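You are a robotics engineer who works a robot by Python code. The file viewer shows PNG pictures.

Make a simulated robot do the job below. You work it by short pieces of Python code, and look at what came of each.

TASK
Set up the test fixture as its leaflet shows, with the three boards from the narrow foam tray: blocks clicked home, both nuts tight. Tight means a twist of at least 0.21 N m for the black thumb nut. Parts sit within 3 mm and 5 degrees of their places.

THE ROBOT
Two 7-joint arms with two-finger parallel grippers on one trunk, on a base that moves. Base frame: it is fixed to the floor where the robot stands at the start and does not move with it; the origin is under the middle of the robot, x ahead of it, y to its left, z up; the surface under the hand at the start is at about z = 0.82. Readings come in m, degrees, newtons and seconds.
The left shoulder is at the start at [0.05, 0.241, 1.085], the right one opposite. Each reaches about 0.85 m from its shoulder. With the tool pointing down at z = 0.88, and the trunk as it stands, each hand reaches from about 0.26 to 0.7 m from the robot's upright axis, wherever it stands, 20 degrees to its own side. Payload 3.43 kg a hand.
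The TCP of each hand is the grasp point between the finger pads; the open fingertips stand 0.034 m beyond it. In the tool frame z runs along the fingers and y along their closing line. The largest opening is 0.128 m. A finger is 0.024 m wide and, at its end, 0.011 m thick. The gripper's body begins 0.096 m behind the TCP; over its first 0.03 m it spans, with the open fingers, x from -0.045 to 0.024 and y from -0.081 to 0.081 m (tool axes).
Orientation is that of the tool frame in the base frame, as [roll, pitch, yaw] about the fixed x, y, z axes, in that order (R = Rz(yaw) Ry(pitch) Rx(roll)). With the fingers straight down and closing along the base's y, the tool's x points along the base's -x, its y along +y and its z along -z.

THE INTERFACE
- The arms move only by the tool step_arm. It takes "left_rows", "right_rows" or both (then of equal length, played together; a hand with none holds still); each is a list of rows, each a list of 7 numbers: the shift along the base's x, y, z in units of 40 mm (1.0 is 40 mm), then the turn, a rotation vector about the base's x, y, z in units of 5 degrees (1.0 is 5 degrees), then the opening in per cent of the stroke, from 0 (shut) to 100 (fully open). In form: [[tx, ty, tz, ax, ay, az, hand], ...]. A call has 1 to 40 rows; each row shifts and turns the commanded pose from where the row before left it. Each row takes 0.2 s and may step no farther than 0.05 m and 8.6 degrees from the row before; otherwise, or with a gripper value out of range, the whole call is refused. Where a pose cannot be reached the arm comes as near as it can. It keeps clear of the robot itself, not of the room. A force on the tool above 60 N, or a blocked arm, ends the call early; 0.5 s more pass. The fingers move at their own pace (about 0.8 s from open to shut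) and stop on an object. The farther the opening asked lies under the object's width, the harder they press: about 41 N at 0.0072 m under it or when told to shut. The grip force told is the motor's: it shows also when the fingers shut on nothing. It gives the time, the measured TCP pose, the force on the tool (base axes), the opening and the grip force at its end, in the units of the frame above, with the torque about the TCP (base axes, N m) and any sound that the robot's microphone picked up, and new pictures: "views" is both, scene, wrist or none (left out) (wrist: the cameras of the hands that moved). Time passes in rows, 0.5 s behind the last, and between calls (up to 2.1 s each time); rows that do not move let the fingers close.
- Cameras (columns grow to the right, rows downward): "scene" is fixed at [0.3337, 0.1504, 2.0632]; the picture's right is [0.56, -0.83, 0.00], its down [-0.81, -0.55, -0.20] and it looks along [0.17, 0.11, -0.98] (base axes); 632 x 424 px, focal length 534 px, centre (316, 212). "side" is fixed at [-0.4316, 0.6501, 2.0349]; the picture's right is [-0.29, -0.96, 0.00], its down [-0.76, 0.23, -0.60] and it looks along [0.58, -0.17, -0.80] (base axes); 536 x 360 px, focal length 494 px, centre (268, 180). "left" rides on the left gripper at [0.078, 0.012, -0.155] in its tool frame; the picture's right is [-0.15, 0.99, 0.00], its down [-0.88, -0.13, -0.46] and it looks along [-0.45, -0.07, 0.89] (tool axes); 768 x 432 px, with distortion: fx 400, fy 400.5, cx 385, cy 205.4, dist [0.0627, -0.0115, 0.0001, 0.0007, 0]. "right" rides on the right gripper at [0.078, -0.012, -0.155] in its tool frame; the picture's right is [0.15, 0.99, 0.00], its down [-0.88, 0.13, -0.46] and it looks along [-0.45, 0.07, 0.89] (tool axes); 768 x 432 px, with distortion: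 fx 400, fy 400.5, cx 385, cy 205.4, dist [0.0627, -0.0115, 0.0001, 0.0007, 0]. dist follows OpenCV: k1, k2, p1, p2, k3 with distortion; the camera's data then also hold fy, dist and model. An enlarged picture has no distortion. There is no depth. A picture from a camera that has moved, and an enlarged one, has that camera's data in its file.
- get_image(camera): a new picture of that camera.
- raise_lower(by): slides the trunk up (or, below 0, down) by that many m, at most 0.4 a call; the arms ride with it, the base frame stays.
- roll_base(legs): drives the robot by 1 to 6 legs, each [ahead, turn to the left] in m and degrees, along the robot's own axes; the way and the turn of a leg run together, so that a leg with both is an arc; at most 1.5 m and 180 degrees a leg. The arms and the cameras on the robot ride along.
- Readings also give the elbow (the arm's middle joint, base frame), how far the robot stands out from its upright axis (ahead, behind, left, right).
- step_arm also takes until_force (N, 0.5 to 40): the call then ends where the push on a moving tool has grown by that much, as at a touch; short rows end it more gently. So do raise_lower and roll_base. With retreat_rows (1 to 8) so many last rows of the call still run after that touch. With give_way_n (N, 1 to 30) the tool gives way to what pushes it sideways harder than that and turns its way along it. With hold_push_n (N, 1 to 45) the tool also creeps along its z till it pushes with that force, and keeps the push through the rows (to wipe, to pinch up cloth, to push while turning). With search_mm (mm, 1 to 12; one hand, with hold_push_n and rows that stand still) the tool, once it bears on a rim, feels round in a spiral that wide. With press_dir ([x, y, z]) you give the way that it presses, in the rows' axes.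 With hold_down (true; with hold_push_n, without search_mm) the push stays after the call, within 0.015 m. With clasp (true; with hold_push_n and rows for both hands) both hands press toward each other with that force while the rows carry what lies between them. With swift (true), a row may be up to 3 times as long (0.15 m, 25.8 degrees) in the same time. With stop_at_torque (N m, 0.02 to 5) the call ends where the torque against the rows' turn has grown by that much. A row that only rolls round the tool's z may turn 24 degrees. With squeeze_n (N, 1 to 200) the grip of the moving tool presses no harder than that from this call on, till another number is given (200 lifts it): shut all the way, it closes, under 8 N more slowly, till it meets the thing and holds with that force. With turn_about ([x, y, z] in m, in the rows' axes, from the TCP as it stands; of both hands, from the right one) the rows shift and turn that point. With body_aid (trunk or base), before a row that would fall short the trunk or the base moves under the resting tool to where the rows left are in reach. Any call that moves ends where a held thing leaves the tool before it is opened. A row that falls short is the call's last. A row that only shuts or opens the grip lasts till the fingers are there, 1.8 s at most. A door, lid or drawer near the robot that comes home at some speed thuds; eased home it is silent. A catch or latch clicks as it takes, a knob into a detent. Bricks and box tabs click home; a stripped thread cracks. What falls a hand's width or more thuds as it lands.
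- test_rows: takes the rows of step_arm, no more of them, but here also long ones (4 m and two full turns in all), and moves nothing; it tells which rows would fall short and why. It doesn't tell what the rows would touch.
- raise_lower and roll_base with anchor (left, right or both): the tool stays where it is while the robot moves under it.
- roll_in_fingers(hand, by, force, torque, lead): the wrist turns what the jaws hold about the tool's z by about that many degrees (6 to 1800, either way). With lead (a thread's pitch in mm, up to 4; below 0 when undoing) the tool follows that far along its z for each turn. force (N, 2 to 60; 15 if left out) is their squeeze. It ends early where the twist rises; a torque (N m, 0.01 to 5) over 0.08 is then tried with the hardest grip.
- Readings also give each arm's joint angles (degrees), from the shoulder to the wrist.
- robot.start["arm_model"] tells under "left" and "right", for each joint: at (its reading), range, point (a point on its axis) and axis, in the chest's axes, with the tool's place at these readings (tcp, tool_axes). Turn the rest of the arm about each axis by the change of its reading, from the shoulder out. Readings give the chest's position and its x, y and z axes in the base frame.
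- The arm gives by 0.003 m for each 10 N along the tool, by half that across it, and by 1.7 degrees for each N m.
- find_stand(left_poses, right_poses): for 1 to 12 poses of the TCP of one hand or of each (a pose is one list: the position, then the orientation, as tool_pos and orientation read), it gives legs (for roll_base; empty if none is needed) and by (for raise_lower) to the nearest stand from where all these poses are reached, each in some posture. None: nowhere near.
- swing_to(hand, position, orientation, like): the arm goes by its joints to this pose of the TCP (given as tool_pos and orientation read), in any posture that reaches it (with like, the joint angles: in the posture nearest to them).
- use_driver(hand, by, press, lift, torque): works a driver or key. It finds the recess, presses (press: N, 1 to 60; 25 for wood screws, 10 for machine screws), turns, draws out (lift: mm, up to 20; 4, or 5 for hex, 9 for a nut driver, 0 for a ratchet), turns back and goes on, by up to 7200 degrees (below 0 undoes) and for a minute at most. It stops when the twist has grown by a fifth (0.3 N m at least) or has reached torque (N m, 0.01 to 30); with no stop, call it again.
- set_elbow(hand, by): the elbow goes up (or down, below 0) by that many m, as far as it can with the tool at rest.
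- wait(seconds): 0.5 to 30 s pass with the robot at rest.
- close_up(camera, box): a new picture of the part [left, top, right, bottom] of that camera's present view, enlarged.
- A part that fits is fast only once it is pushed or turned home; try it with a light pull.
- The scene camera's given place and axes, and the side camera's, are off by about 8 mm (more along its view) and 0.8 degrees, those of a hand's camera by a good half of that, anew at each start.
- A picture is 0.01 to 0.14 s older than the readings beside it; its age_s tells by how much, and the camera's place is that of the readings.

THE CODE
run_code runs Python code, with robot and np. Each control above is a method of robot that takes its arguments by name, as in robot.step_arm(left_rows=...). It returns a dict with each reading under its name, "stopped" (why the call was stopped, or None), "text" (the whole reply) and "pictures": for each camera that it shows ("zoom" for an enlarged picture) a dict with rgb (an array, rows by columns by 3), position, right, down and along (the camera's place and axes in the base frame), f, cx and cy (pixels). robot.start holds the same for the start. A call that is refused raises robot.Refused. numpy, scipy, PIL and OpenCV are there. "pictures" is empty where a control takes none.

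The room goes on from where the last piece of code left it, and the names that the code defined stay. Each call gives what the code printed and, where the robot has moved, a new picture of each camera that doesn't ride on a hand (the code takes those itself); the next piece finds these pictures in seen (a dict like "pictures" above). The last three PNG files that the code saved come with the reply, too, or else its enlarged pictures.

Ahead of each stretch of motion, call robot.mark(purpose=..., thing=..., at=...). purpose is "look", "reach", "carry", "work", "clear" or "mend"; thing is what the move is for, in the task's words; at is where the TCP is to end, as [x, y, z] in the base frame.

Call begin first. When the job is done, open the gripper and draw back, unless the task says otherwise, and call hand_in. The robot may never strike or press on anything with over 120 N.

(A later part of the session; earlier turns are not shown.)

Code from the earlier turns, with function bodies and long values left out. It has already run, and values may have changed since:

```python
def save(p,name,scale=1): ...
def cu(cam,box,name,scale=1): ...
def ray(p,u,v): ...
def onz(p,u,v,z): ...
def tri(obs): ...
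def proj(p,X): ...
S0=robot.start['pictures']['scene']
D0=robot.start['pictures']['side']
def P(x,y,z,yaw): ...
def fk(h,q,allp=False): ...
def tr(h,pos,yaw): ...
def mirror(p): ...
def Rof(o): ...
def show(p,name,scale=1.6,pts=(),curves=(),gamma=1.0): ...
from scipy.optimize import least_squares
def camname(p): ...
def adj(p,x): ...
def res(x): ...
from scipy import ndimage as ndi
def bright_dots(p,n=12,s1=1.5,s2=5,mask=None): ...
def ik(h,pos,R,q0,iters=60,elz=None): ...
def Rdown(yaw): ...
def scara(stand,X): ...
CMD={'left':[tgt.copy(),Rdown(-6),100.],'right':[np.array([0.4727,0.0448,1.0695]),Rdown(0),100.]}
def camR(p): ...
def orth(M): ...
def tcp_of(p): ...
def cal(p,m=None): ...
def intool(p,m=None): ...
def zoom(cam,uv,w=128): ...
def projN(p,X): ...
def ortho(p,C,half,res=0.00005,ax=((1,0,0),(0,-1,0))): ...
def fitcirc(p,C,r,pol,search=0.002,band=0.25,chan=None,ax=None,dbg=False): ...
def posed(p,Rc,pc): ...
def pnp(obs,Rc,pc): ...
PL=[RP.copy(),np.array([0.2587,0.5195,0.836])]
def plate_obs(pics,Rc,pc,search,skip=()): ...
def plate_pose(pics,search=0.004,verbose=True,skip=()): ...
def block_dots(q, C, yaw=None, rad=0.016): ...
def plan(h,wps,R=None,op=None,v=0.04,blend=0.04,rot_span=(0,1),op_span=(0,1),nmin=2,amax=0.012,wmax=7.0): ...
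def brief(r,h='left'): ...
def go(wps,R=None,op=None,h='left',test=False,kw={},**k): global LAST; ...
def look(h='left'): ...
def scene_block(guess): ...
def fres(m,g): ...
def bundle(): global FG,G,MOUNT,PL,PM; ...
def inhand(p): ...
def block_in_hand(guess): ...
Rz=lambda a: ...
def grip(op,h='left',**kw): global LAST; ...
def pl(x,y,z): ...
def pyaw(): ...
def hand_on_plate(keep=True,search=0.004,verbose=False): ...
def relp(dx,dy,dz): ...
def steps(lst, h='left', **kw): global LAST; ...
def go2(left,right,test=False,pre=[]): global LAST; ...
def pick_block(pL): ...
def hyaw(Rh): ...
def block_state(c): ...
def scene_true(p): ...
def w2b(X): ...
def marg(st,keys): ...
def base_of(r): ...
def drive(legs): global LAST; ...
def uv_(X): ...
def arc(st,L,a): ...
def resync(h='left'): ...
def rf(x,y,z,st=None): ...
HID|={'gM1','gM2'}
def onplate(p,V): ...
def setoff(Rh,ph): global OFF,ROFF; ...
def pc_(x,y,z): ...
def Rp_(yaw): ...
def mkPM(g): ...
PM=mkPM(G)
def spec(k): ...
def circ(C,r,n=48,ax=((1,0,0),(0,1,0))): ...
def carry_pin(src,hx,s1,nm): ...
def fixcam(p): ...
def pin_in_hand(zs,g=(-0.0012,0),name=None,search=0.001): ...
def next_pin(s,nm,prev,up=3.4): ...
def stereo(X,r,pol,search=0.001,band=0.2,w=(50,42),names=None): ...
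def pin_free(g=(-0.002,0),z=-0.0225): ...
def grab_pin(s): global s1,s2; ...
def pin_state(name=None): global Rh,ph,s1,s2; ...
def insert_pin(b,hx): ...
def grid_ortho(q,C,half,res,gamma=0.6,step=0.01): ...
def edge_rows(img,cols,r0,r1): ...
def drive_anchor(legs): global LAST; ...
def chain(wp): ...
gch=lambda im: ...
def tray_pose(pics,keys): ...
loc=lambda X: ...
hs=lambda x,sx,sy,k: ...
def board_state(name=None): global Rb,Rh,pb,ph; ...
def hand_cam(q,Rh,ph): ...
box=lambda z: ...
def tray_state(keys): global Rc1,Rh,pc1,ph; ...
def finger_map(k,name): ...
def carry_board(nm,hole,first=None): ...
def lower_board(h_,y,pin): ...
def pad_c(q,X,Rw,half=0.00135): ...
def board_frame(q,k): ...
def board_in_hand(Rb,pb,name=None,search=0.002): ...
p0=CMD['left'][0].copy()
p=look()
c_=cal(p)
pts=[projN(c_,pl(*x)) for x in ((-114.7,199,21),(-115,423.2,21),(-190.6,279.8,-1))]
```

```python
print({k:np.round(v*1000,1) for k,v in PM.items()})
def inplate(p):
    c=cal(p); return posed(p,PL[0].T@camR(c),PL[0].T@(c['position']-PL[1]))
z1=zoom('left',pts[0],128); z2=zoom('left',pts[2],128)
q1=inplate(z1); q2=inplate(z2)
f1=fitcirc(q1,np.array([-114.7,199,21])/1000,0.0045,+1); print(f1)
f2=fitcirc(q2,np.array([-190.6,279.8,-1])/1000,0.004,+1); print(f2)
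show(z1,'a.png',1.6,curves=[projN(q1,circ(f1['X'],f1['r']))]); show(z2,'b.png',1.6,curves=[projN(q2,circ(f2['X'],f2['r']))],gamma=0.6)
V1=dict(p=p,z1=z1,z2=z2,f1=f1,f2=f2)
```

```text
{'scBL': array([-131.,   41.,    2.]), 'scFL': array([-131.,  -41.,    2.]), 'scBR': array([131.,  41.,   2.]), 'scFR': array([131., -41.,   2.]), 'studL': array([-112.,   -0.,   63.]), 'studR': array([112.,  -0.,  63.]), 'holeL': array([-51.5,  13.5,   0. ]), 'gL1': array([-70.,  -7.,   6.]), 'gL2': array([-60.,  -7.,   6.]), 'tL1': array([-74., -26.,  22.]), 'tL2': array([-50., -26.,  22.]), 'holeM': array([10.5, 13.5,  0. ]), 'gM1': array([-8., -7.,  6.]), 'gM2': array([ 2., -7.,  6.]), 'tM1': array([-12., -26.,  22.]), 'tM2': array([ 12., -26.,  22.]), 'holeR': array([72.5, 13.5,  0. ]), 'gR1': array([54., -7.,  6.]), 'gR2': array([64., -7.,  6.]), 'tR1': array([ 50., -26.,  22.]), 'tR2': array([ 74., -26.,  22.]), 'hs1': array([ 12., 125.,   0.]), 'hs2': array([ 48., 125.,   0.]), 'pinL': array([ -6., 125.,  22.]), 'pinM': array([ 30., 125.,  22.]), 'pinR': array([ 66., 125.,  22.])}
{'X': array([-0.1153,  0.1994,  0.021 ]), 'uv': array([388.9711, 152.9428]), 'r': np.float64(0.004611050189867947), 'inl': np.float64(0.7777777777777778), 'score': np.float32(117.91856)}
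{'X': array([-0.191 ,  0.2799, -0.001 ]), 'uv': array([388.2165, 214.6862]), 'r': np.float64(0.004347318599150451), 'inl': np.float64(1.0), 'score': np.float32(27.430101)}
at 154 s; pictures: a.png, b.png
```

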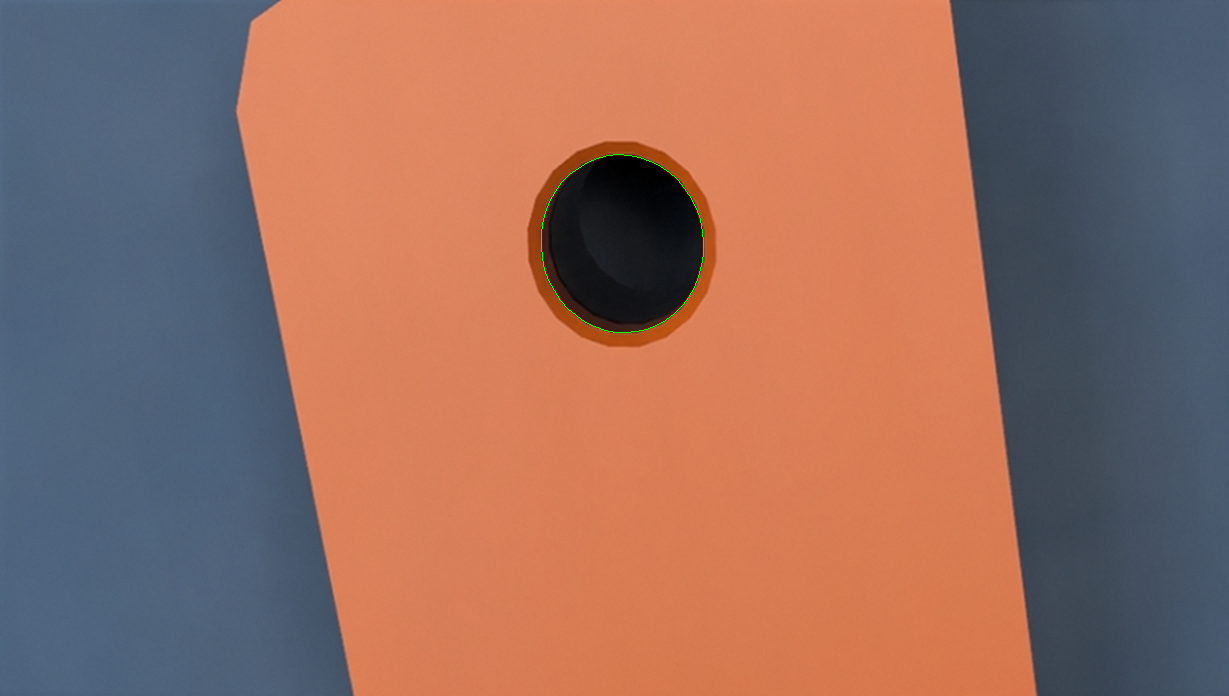

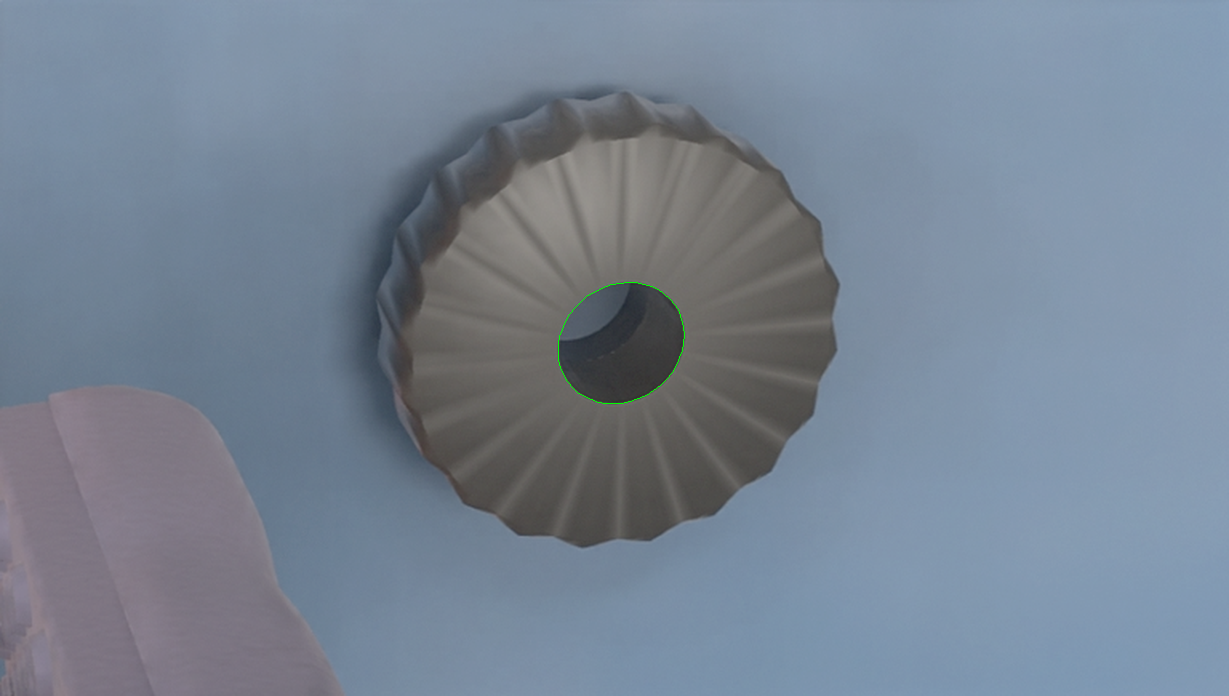

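```python
def edge_pts(q,P0,along,across,ts,half=0.003,chan=lambda a:a[...,0]-a[...,2]):
    # strongest step of chan along 'across' near P0+t*along
    g=ndi.gaussian_filter(chan(q['rgb'].astype(float)),1.0); H,W=g.shape; out=[]; s=np.linspace(-half,half,241)
    for t in ts:
        X=np.array(P0)+t*np.array(along)+s[:,None]*np.array(across); uv=projN(q,X)-0.5
        if uv.min()<2 or uv[:,0].max()>W-3 or uv[:,1].max()>H-3: continue
        v=ndi.map_coordinates(g,[uv[:,1],uv[:,0]],order=3); G=-np.gradient(v); j=G.argmax()
        w=np.clip(G-0.4*G[j],0,None)*(np.abs(np.arange(241)-j)<30); out.append([*((w@X)/w.sum()),G[j]])
    return np.array(out)
qq=inplate(p); E={-1:[],1:[]}
for y in (215,260,310,380):
    z=inplate(zoom('left',projN(qq,np.array([-115,y,21])/1000),160))
    for sg in (-1,1):
        e=edge_pts(z,np.array([-115.3+sg*18,0,21])/1000,(0,1,0),(sg,0,0),np.arange(200,410,4)/1000)
        if len(e): E[sg].append(e)
for sg in (-1,1):
    e=np.vstack(E[sg]); c=np.polyfit(e[:,1]*1000-311,e[:,0]*1000,1); print(sg,len(e),c,np.std(np.polyval(c,e[:,1]*1000-311)-e[:,0]*1000))
print(f1['X']*1000,f2['X']*1000)
z3=zoom('left',(325,275),128); V1['z3']=z3; show(z3,'a.png',1.6)
t_,R_=tcp_of(p); print(PL[0].T@(t_-PL[1])*1000)
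```

```text
-1 59 [  -0.0001 -135.3359] 0.008715387188594123
1 59 [  0.0002 -95.125 ] 0.006754534509026771
[-115.2828  199.3797   21.    ] [-191.0282  279.8553   -1.    ]
[-115.5513  263.0438  110.9352]
at 154 s; pictures: a.png
```

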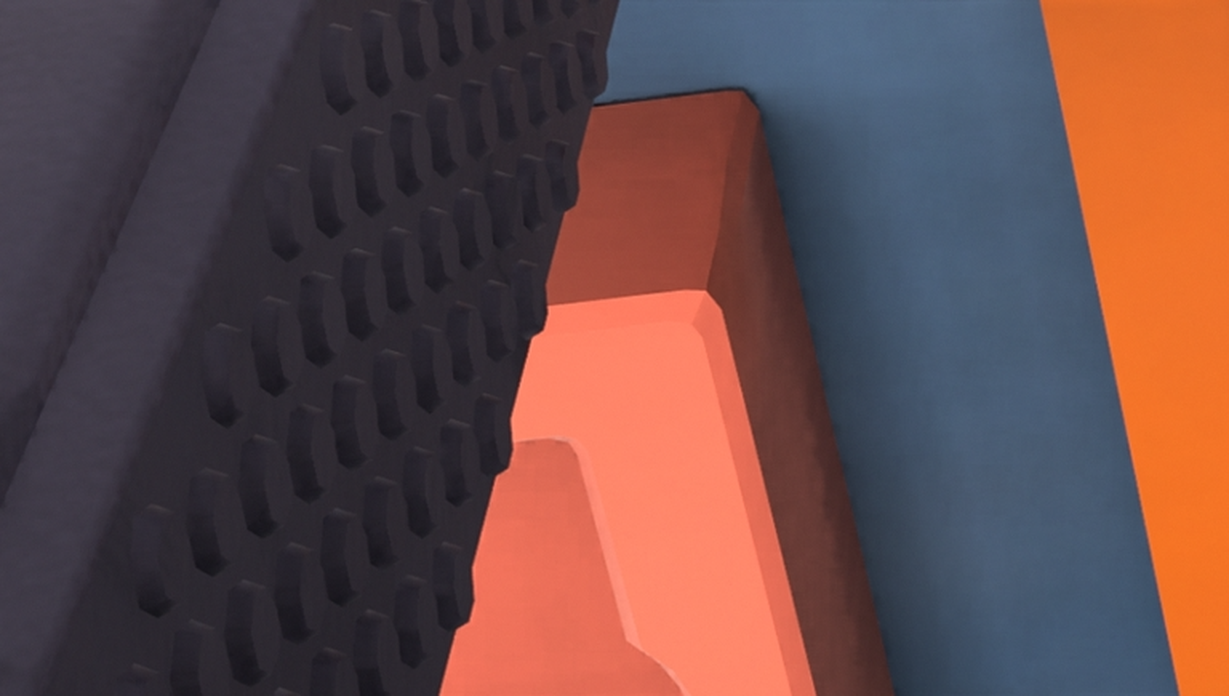

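```python
go([pc_(-114.9,310.5,80),pc_(-114.9,310.5,43)],op=44,blend=0.03,op_span=(0,0.3),v=0.03,amax=0.009)
```

```text
t 156.1 stopped None pos [0.5189, 0.7264, 0.8776] [179.9, 0.0, -161.6] F [1.0, 0.9, 0.6] T [0.06, 0.03, 0.01] w 0.056 gf 0.1 q [84.6, 44.4, -64.5, 37.7, 70.1, -100.1, -8.7] chest [0.1298, 0.063, 1.0836]
{"left joints allow a turn about the tool's z of": [160.0, -180.0], 'stops so far': 1}
at 156 s; pictures: scene, side
```

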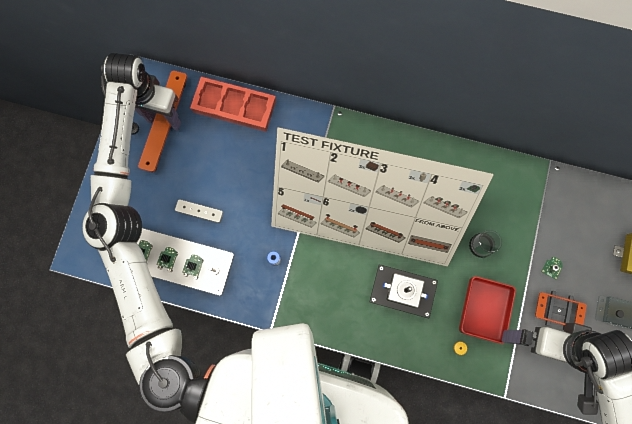

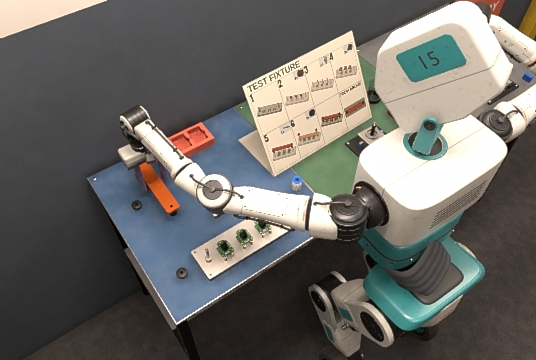

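```python
p=look(); qq=inplate(p); t_,R_=tcp_of(p); print('tcp plate',PL[0].T@(t_-PL[1])*1000)
pts=[projN(qq,np.array(x)/1000) for x in ((-115.2,423.4,22),(-191,279.8,-1))]
show(p,'a.png',1.6,pts=pts)
z2=zoom('left',pts[1],128); q2b=inplate(z2); f2b=fitcirc(q2b,np.array([-191,279.8,-1])/1000,0.0043,+1); print(f2b, f2b['X']*1000)
print(tri([(q2,*f2['uv']),(q2b,*f2b['uv'])]))
z4=zoom('left',pts[0],128); show(z4,'b.png',1.6); show(z2,'c.png',1.6,gamma=0.6)
def bar_edges(p,conv,C,along,across,ts,zs,w=0.020):
    qq=conv(p); E={-1:[],1:[]}; C=np.array(C); along=np.array(along,float); across=np.array(across,float)
    for y in zs:
        z=conv(zoom('left',projN(qq,C+y*along),192))
        for sg in (-1,1):
            e=edge_pts(z,C+sg*w*across,along,sg*across,ts,half=0.002)
            if len(e): E[sg].append(e)
    out=[]
    for sg in (-1,1):
        e=np.vstack(E[sg]); e=e[e[:,3]>0.4*np.percentile(e[:,3],80)]; a=(e[:,:3]-C)@along*1000; b=(e[:,:3]-C)@across*1000
        s=least_squares(lambda c:np.polyval(c,a)-b,[0,np.median(b)],loss='cauchy',f_scale=0.03); out.append(s.x); print(sg,len(e),'inl',(np.abs(s.fun)<0.05).sum(),s.x)
    return (out[0]+out[1])/2,(out[1]-out[0])
print(bar_edges(p,inplate,np.array([-115.23,311.4,22.3])/1000,(0,1,0),(1,0,0),np.arange(-80,100,3)/1000,(-0.06,-0.03,0.03,0.07)))
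V2=dict(p=p,z2=z2,f2=f2b)
```

```text
tcp [0.5202 0.7251 0.8784] [ 179.9002   -0.1186 -161.5611] err mm [ 0.7  -1.44  0.05] [ 0.06  0.14 -0.2 ]
tcp plate [-113.3104  310.7074   43.2502]
{'X': array([-0.1898,  0.28  , -0.001 ]), 'uv': array([368.9736, 222.5151]), 'r': np.float64(0.004348460325817635), 'inl': np.float64(1.0), 'score': np.float32(42.331593)} [-189.8315  280.0226   -1.    ]
(array([-0.192 ,  0.2815, -0.0066]), [np.float64(0.0004130303683244955), np.float64(0.00041303036832449807)])
-1 66 inl 66 [ -0.002  -18.9464]
1 68 inl 68 [-0.0019 21.0293]
(array([-0.002 ,  1.0414]), array([ 0.    , 39.9758]))
at 156 s; pictures: a.png, b.png, c.png
```

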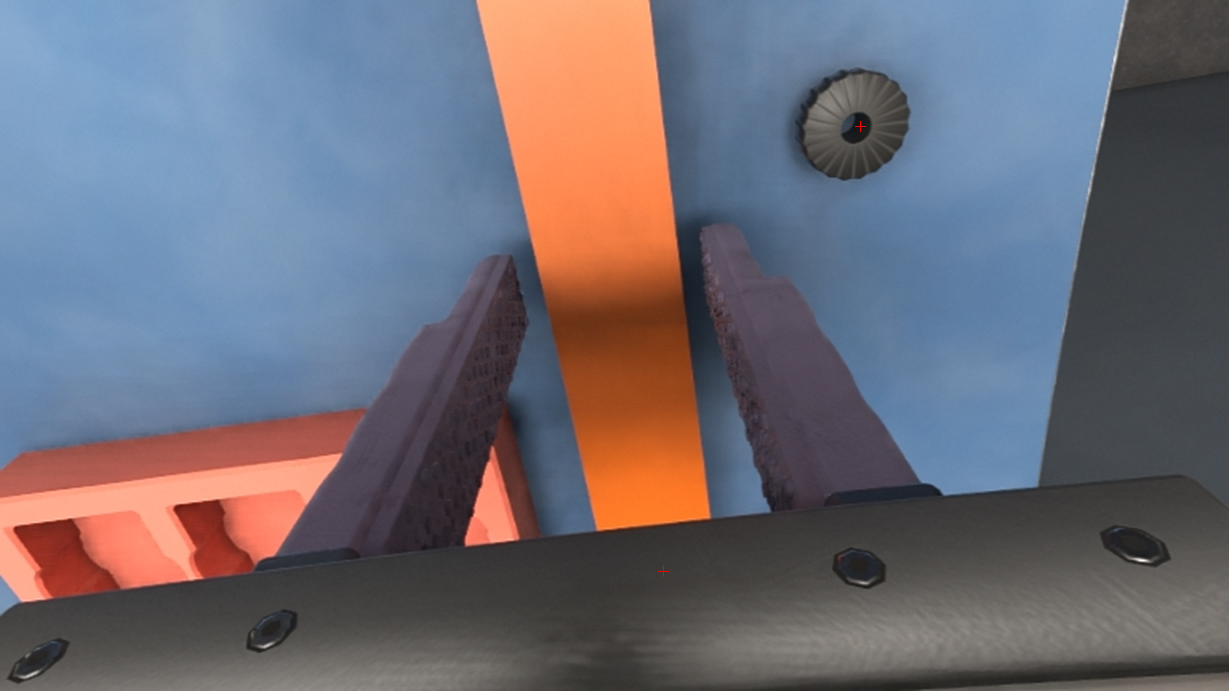

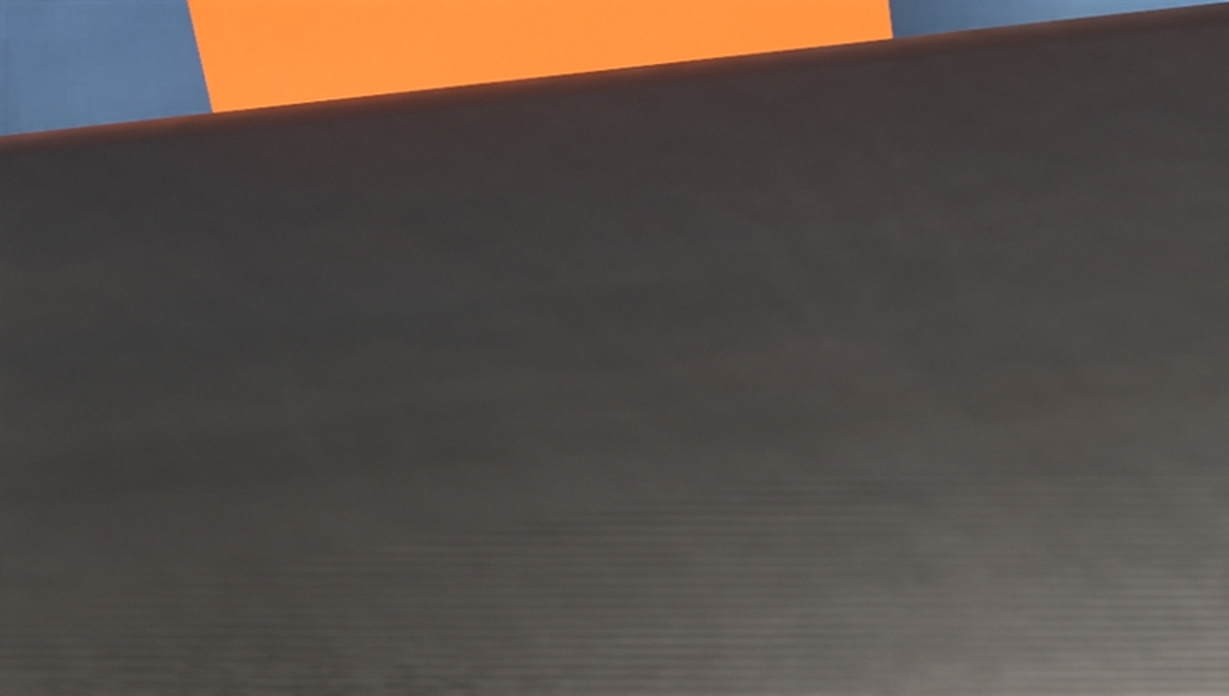

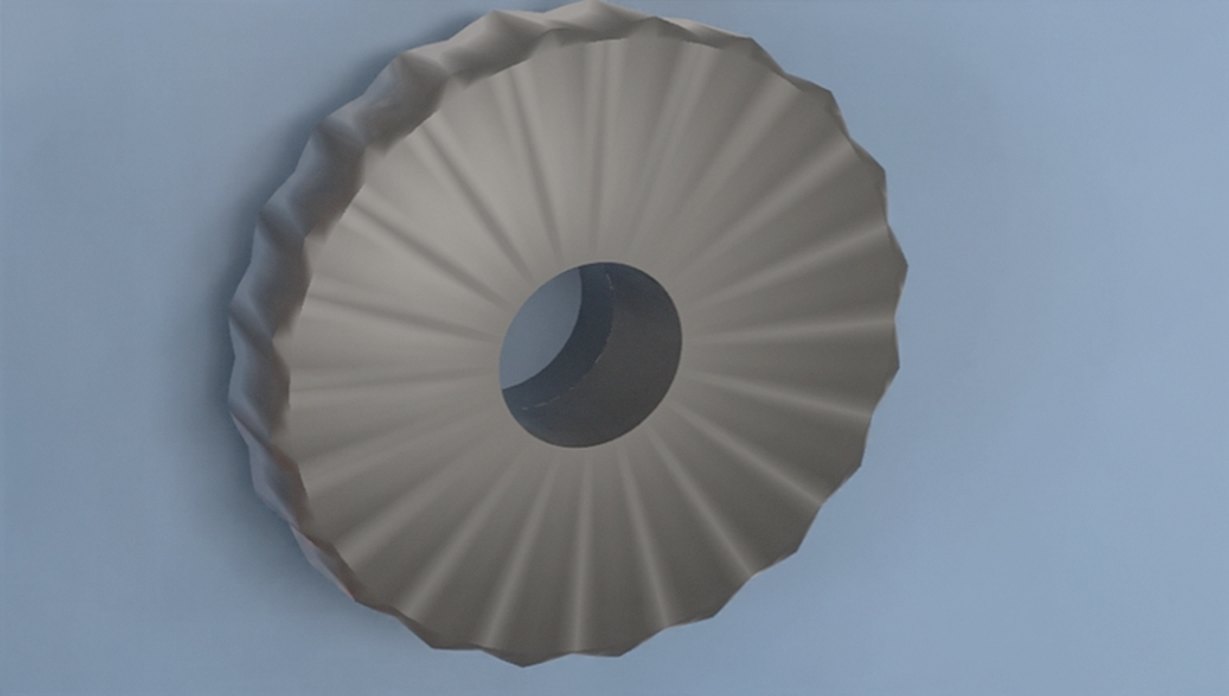

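```python
steps([(-0.7,0.2,0,0,34),(0,0,0,0,30),(0,0,0,0,20),(0,0,0,0,0),(0,0,0,0,0)],squeeze_n=40)
```

```text
t 158.4 stopped None pos [0.5192, 0.7268, 0.8777] [180.0, 0.0, -161.5] F [-0.1, 0.1, 0.4] T [-0.02, 0.0, -0.01] w 0.0395 gf 40.1 q [84.7, 44.3, -64.4, 37.4, 70.0, -100.0, -8.7] chest [0.1298, 0.063, 1.0836]
{'left_mean force': [0.16, -0.08, 0.17], 'right_mean force': [-0.11, 0.06, -0.02], "left joints allow a turn about the tool's z of": [160.0, -180.0], 'stops so far': 1}
at 158 s; pictures: scene, side
```

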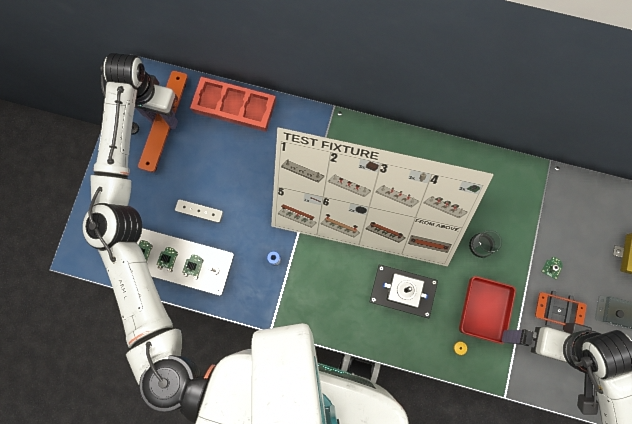

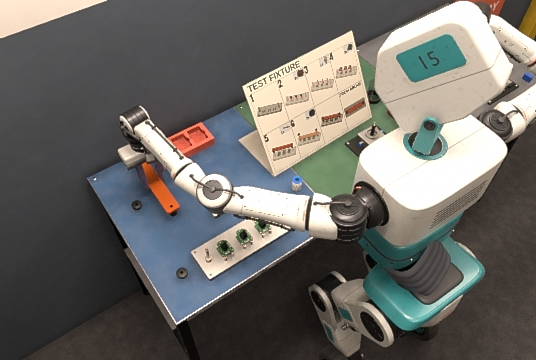

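```python
p=look(); qq=inplate(p); t_,R_=tcp_of(p); print('tcp plate',PL[0].T@(t_-PL[1])*1000)
z2=zoom('left',pts[1],128); q2c=inplate(z2); f2c=fitcirc(q2c,np.array([-191,279.8,-2.2])/1000,0.0043,+1); print(f2c['X']*1000)
print(bar_edges(p,inplate,np.array([-115.23,311.4,22.3])/1000,(0,1,0),(1,0,0),np.arange(-80,100,3)/1000,(-0.06,-0.03,0.03,0.07)))
print(bar_edges(p,inhand,np.array([0,0,-21])/1000,(1,0,0),(0,1,0),np.arange(-80,100,3)/1000,(-0.06,-0.03,0.03,0.07)))
stereo(np.array([-114.7,199.1,22])/1000,0.0045,+1,names=None)
stereo(np.array([-115.0,423.2,22])/1000,0.0045,+1)
show(p,'a.png',1.6)
```

```text
tcp [0.5202 0.7253 0.88  ] [ 179.945     0.0464 -161.5009] err mm [ 0.79 -1.96  1.58] [ 0.07 -0.03 -0.14]
tcp plate [-113.4923  310.8188   44.7833]
[-190.6008  280.491    -2.2   ]
-1 60 inl 52 [  0.0045 -18.369 ]
1 51 inl 44 [ 0.0027 21.8484]
(array([0.0036, 1.7397]), array([-0.0018, 40.2174]))
-1 62 inl 62 [ -0.0026 -19.9572]
1 61 inl 61 [-0.0025 20.0117]
(array([-0.0025,  0.0272]), array([ 0.0001, 39.9689]))
scene [-114.34  198.57   22.  ] r 4.63 inl 0.97
side [-115.1   197.93   22.  ] r 4.60 inl 0.90
stereo [-114.8542  198.8202   20.7191]
scene [-113.29  422.41   22.  ] r 4.63 inl 0.99
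side [-116.32  422.69   22.  ] r 4.16 inl 0.28
stereo [-115.2755  424.447    18.8238]
at 158 s; pictures: a.png
```

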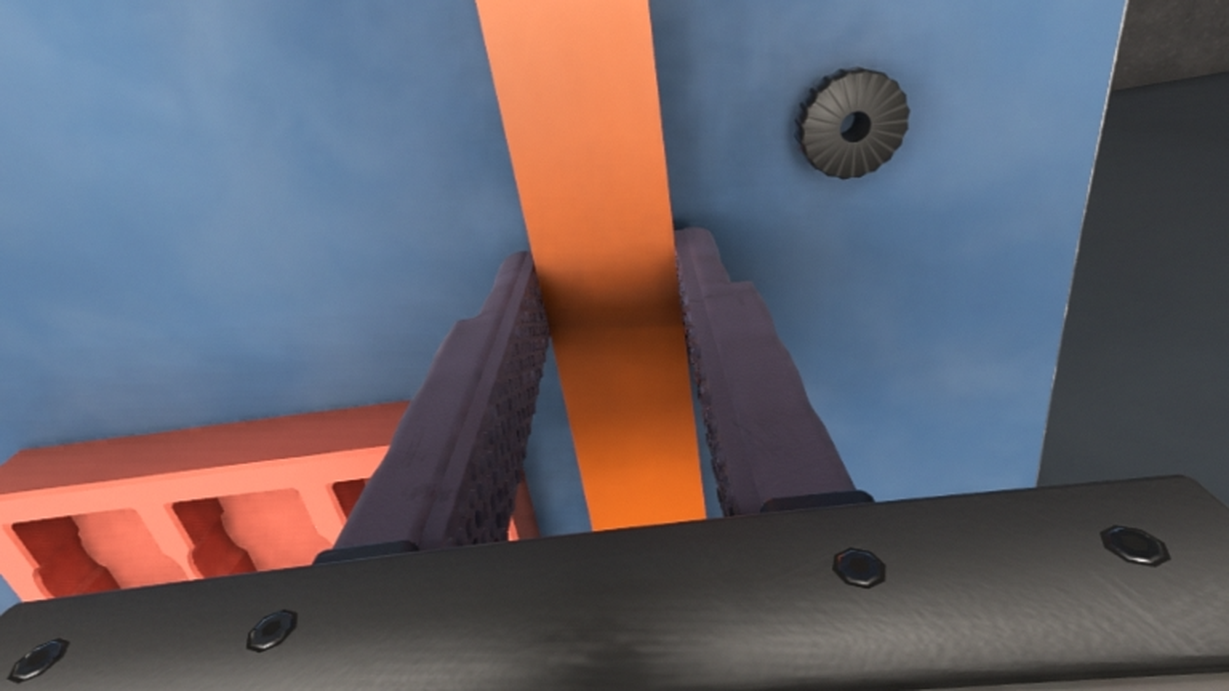

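```python
robot.mark(purpose='carry',thing='orange bar',at=list(map(float,pl(0,0,73))))
p0=CMD['left'][0].copy()
go([p0+[0,0,0.10],pc_(0.3,0,155),pc_(0.3,0,131)],R=Rp_(90.15),blend=[0.06,0.03],rot_span=(0.15,0.88),v=0.036,amax=0.009,wmax=7)
```

```text
t 163.1 stopped None pos [0.2609, 0.5178, 0.9651] [-180.0, 0.2, -71.1] F [-0.3, 0.4, -2.0] T [-0.01, 0.03, -0.02] w 0.0395 gf 40.6 q [91.6, 96.1, -64.3, 131.5, 108.5, -110.3, 129.8] chest [0.1288, 0.0632, 1.085]
{"left joints allow a turn about the tool's z of": [300.0, -40.0], 'stops so far': 1}
at 163 s; pictures: scene, side
```

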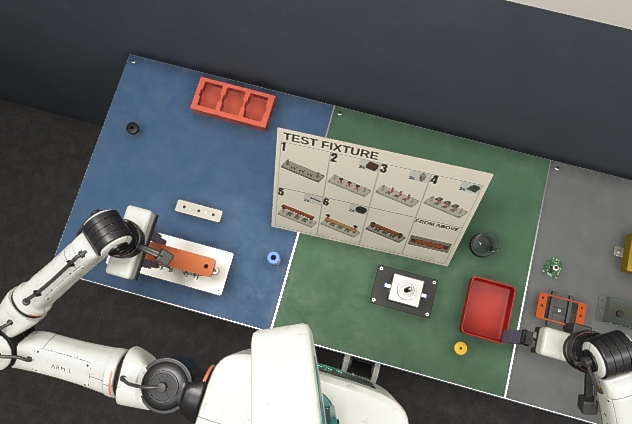

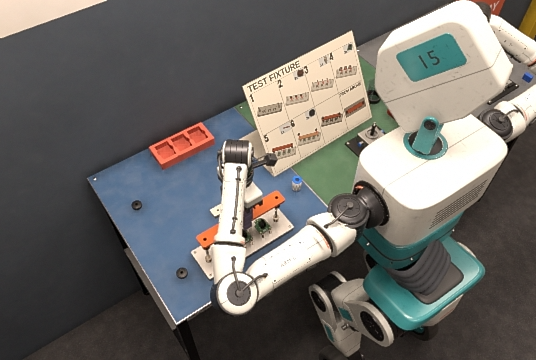

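```python
p=look(); qq=inplate(p); t_,R_=tcp_of(p); print('tcp plate',PL[0].T@(t_-PL[1])*1000)
show(p,'a.png',1.6,pts=[projN(qq,PM[k]) for k in PM if k not in HID])
print(bar_edges(p,inhand,np.array([0,0,-21])/1000,(1,0,0),(0,1,0),np.arange(-80,100,3)/1000,(-0.06,-0.03,0.03,0.07)))
stereo(np.array([112,0,110])/1000,0.0046,+1,search=0.004)
cu('scene',[95,205,245,305],'b.png',2)
cu('side',[180,185,315,275],'c.png',2.4)
```

```text
tcp [0.2635 0.5188 0.966 ] [179.9611   0.2721 -71.1166] err mm [ 1.45  0.7  -0.41] [0.24 0.12 0.09]
tcp plate [  0.1018   1.5928 130.795 ]
-1 62 inl 59 [ -0.0031 -19.9206]
1 63 inl 57 [-0.0024 19.9785]
(array([-0.0028,  0.029 ]), array([ 0.0007, 39.8991]))
scene [112.82   0.14 110.  ] r 4.60 inl 0.85
side [111.7   -0.34 110.  ] r 4.60 inl 0.83
stereo [112.381    0.3129 108.5858]
at 163 s; pictures: a.png, b.png, c.png
```

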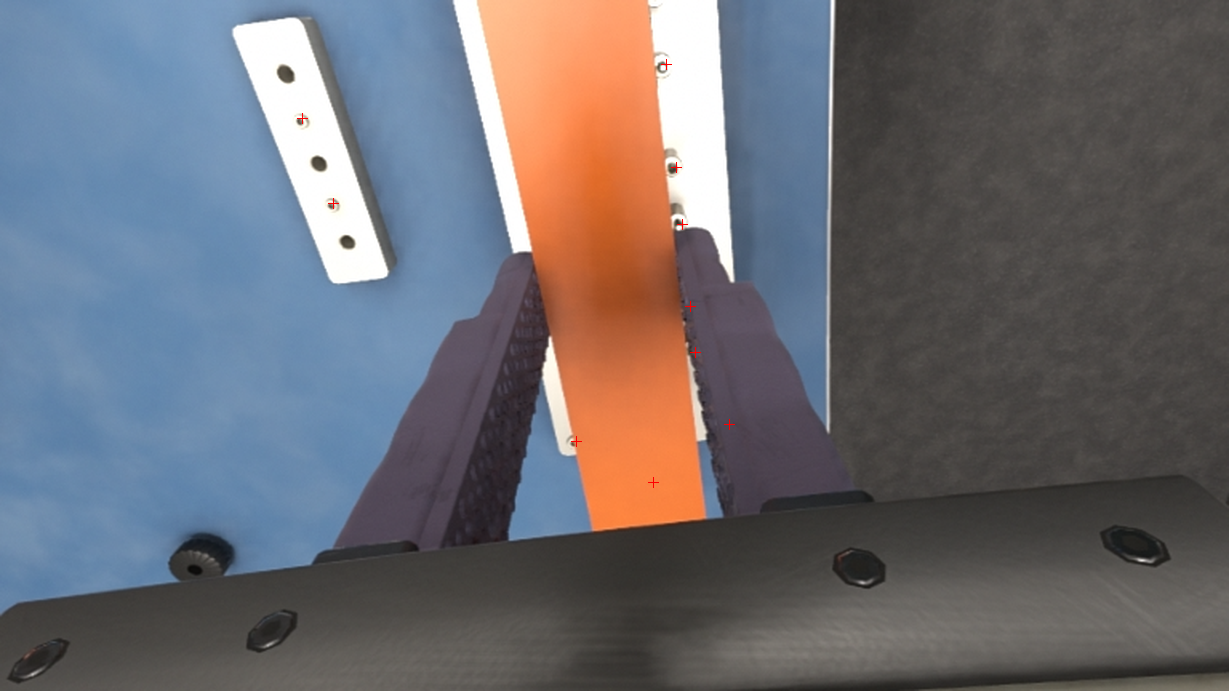

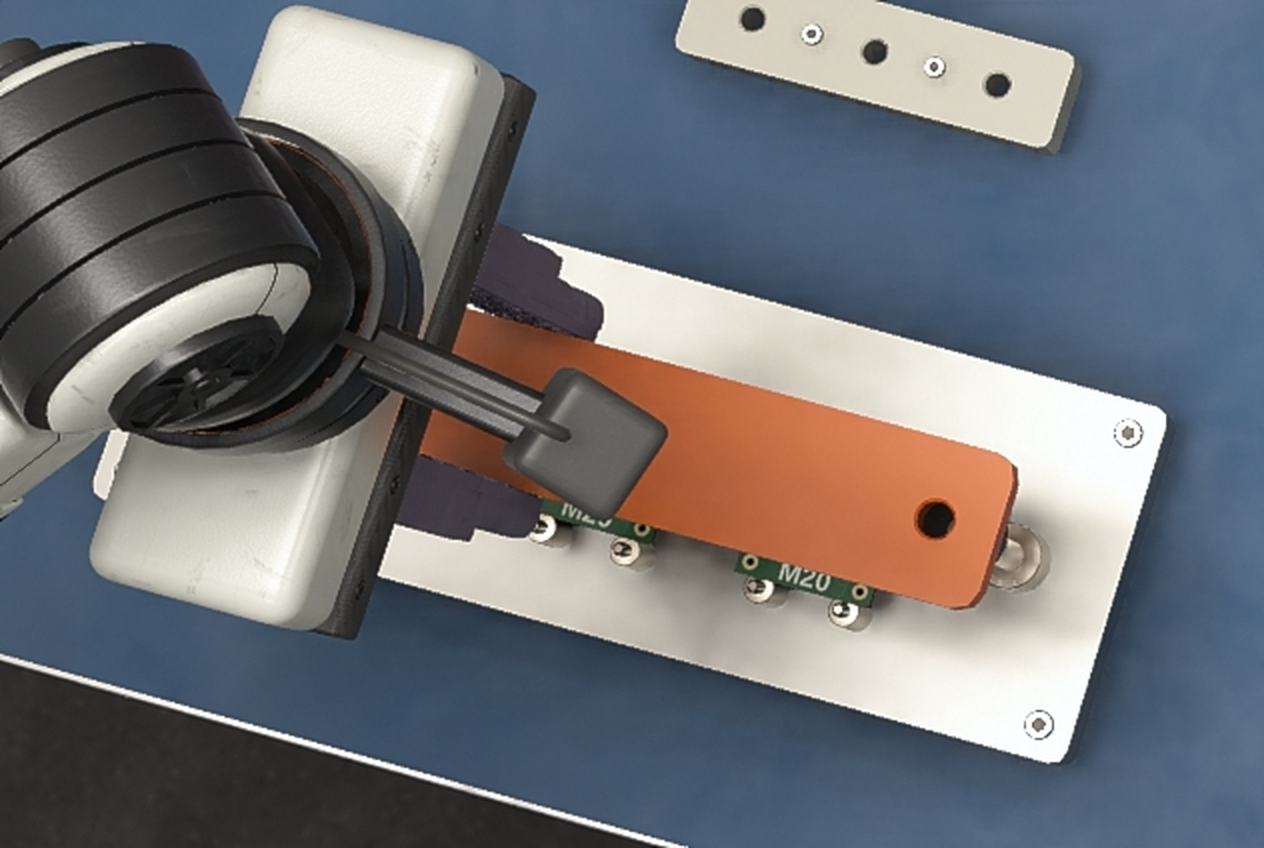

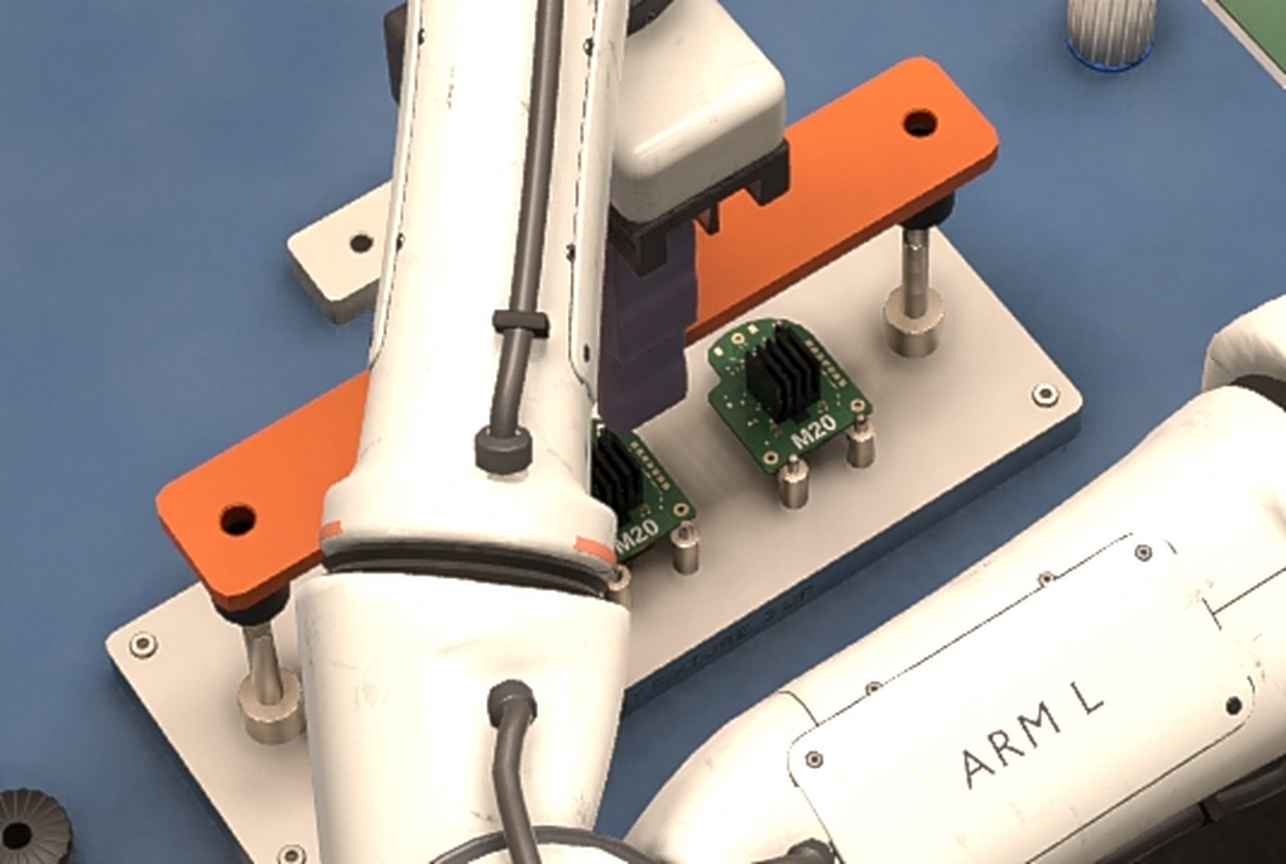

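```python
def sidehole(X,r=0.0046,search=0.003,cam='side'):
    P0=D0 if cam=='side' else S0; o=[]
    for i in range(2):
        z=zoom(cam,projN(fixcam(P0),X),42+6*i); q=fixcam(z); f=fitcirc(q,X,r,+1,search=search,band=0.2)
        if f: o.append([*(f['X']*1000),f['r']*1000,f['inl']])
    print(cam,np.round(o,2)); return np.array(o)
sidehole(np.array([-112,0,108.4])/1000); sidehole(np.array([112,0,108.6])/1000)
HID0=set(HID); HID=HID0|{'studL','studR','scFL','scBL','tL1','tL2','tM1','tR2'}
Rh,ph,pL=hand_on_plate(keep=False,verbose=True)
def barpos(Rh,ph):
    for s in (-1,1):
        x=0.3+112*s; print('hole top',np.round((ph*1000+Rh@[x,0.03-0.0027*x,-21.4]),2),'sleeve bottom',np.round((ph*1000+Rh@[x,0.03-0.0027*x,-59]),2))
barpos(Rh,ph)
```

```text
side [[-111.32    0.55  108.4     4.61    0.94]
 [-111.35    0.5   108.4     4.6     0.93]]
side [[112.29   0.44 108.6    4.6    0.88]
 [112.25   0.4  108.6    4.59   0.93]]
tcp [0.2635 0.5188 0.966 ] [179.9611   0.2721 -71.1166] err mm [ 1.45  0.7  -0.41] [0.24 0.12 0.09]
4 feat rms px 0.01 tM2(-0.0,0.0|1.03) tR1(0.0,-0.0|1.04) hs1(0.0,0.0|1.44) hs2(-0.0,0.0|1.45)
4 ['tM2', 'tR1', 'hs1', 'hs2'] max px 0.02 hand on plate [  1.07  -0.1  131.01] [ 0.17  0.19 90.3 ]
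hole top [112.68   0.14 109.16] sleeve bottom [112.53   0.14  71.56]
hole top [-111.32   -0.4   110.06] sleeve bottom [-111.47   -0.41   72.46]
at 163 s; pictures: 900_zoom.png, 901_zoom.png, 902_zoom.png
```

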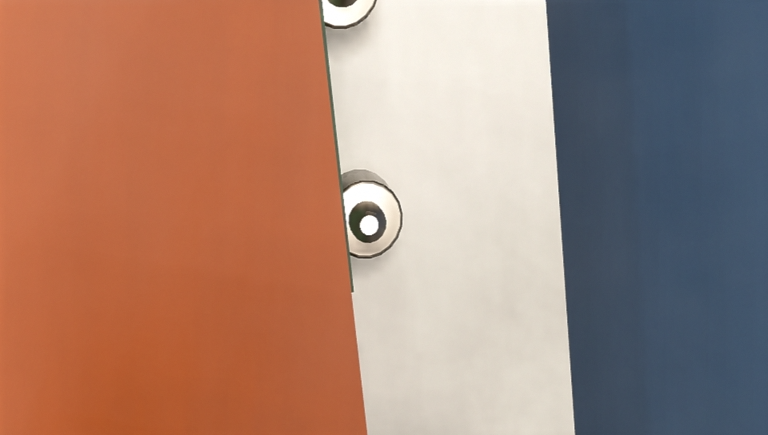

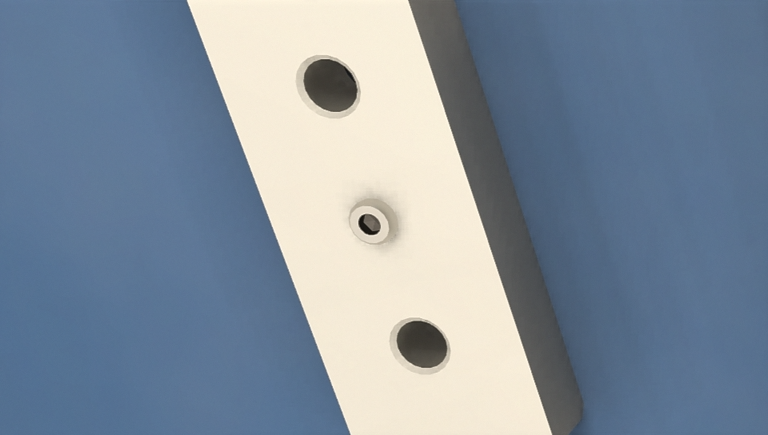

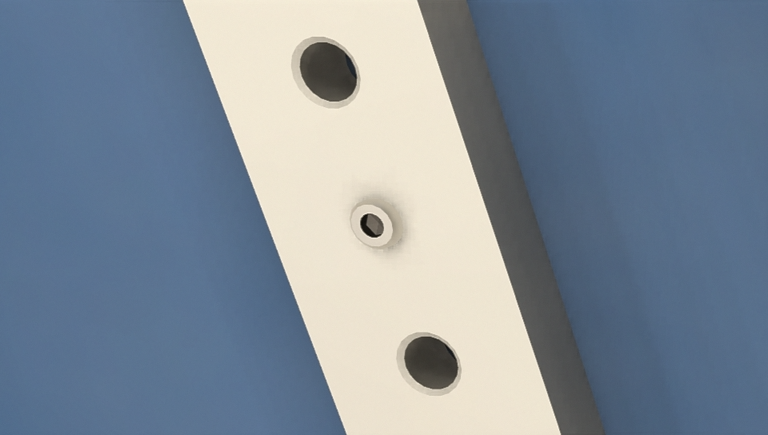

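```python
rows=[(-0.2,0.05,-3,-0.05),(-0.2,0.05,-4,-0.05),(0,0,-2.5,0),(0,0,-2.5,0),(0,0,-3,0),(0,0,-4,0)]+[(0,0,-5,0)]*5+[(0,0,-4,0),(0,0,-3,0)]+[(0,0,-2,0)]*2+[(0,0,-1.5,0)]*4
r=steps(rows,until_force=6); print(r['text'][:600])
```

```text
t 167.7 stopped stopped in row 19 (left hand): the force on the tool changed by as much as was asked; the commanded pose now lies on the row's line, as far along as the tool got pos [0.2622, 0.5195, 0.908] [-180.0, 0.0, -71.1] F [0.5, -0.2, 0.4] T [0.08, 0.03, 0.0] w 0.0395 gf 40.2 q [88.0, 100.0, -73.7, 135.0, 100.6, -99.8, 126.9] chest [0.1295, 0.0639, 1.0827]
{"left joints allow a turn about the tool's z of": [300.0, -40.0], 'stops so far': 1, 'stopped in row 19 (left hand)': "the force on the tool changed by as much as was asked; the commanded pose now lies on the row's line, as far along as the tool got"}
t: 167.7
left_tool_pos: [0.2622, 0.5195, 0.908]
left_orientation: [-180.0, 0.0, -71.1]
left_force: [0.5, -0.2, 0.4]
left_ft_torque: [0.08, 0.03, 0.0]
left_width: 0.0395
left_grasp_force: 40.2
left_joint angles: [88.0, 100.0, -73.7, 135.0, 100.6, -99.8, 126.9]
left_elbow: [-0.0202, 0.5918, 1.0888]
right_tool_pos: [0.5443, -0.2454, 0.9808]
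right_orientation: [179.9, -0.1, -161.9]
right_force: [0.0, 0.1, -0.6]
right_ft_torque: [-0.02, 0.03, 0.02]
right_width: 0.1277
right_grasp_force: 0.1
right_joint angles: [105.7, 91.3, -77.8, 120.9, -74.8, 113.9, -147.3]
right_elbow: [0.3555, -0.4435, 1.0907]
at 168 s; pictures: scene, side
```

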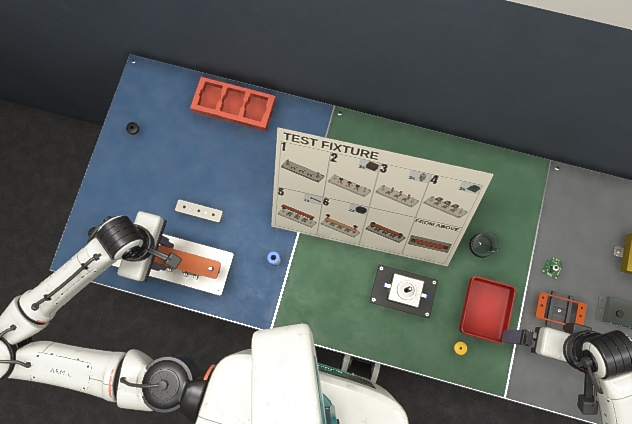

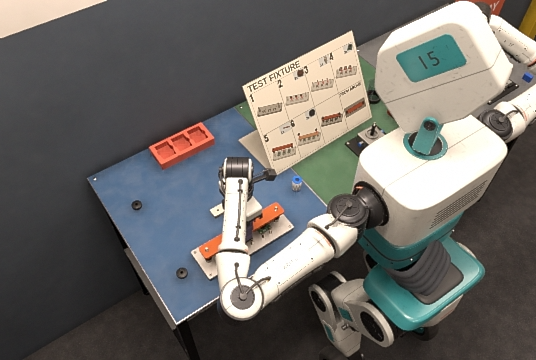

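```python
Rh,ph,pL=hand_on_plate(keep=False,verbose=True); barpos(Rh,ph)
show(pL,'a.png',1.6)
cu('scene',[165,235,245,289],'b.png',2)
cu('side',[190,195,300,269],'c.png',2.4)
```

```text
tcp [0.2622 0.5205 0.9084] [179.9603  -0.0017 -71.1072] err mm [0.1  1.98 3.02] [-0.01  0.04  0.2 ]
4 feat rms px 0.01 tM2(0.0,-0.0|1.02) tR1(-0.0,0.0|1.05) hs1(-0.0,-0.0|1.46) hs2(0.0,-0.0|1.45)
4 ['tM2', 'tR1', 'hs1', 'hs2'] max px 0.01 hand on plate [ 0.88  0.65 73.45] [-0.08 -0.05 90.15]
hole top [112.61   0.61  52.21] sleeve bottom [112.67   0.6   14.61]
hole top [-111.39    0.62   51.88] sleeve bottom [-111.33    0.61   14.28]
at 168 s; pictures: a.png, b.png, c.png
```

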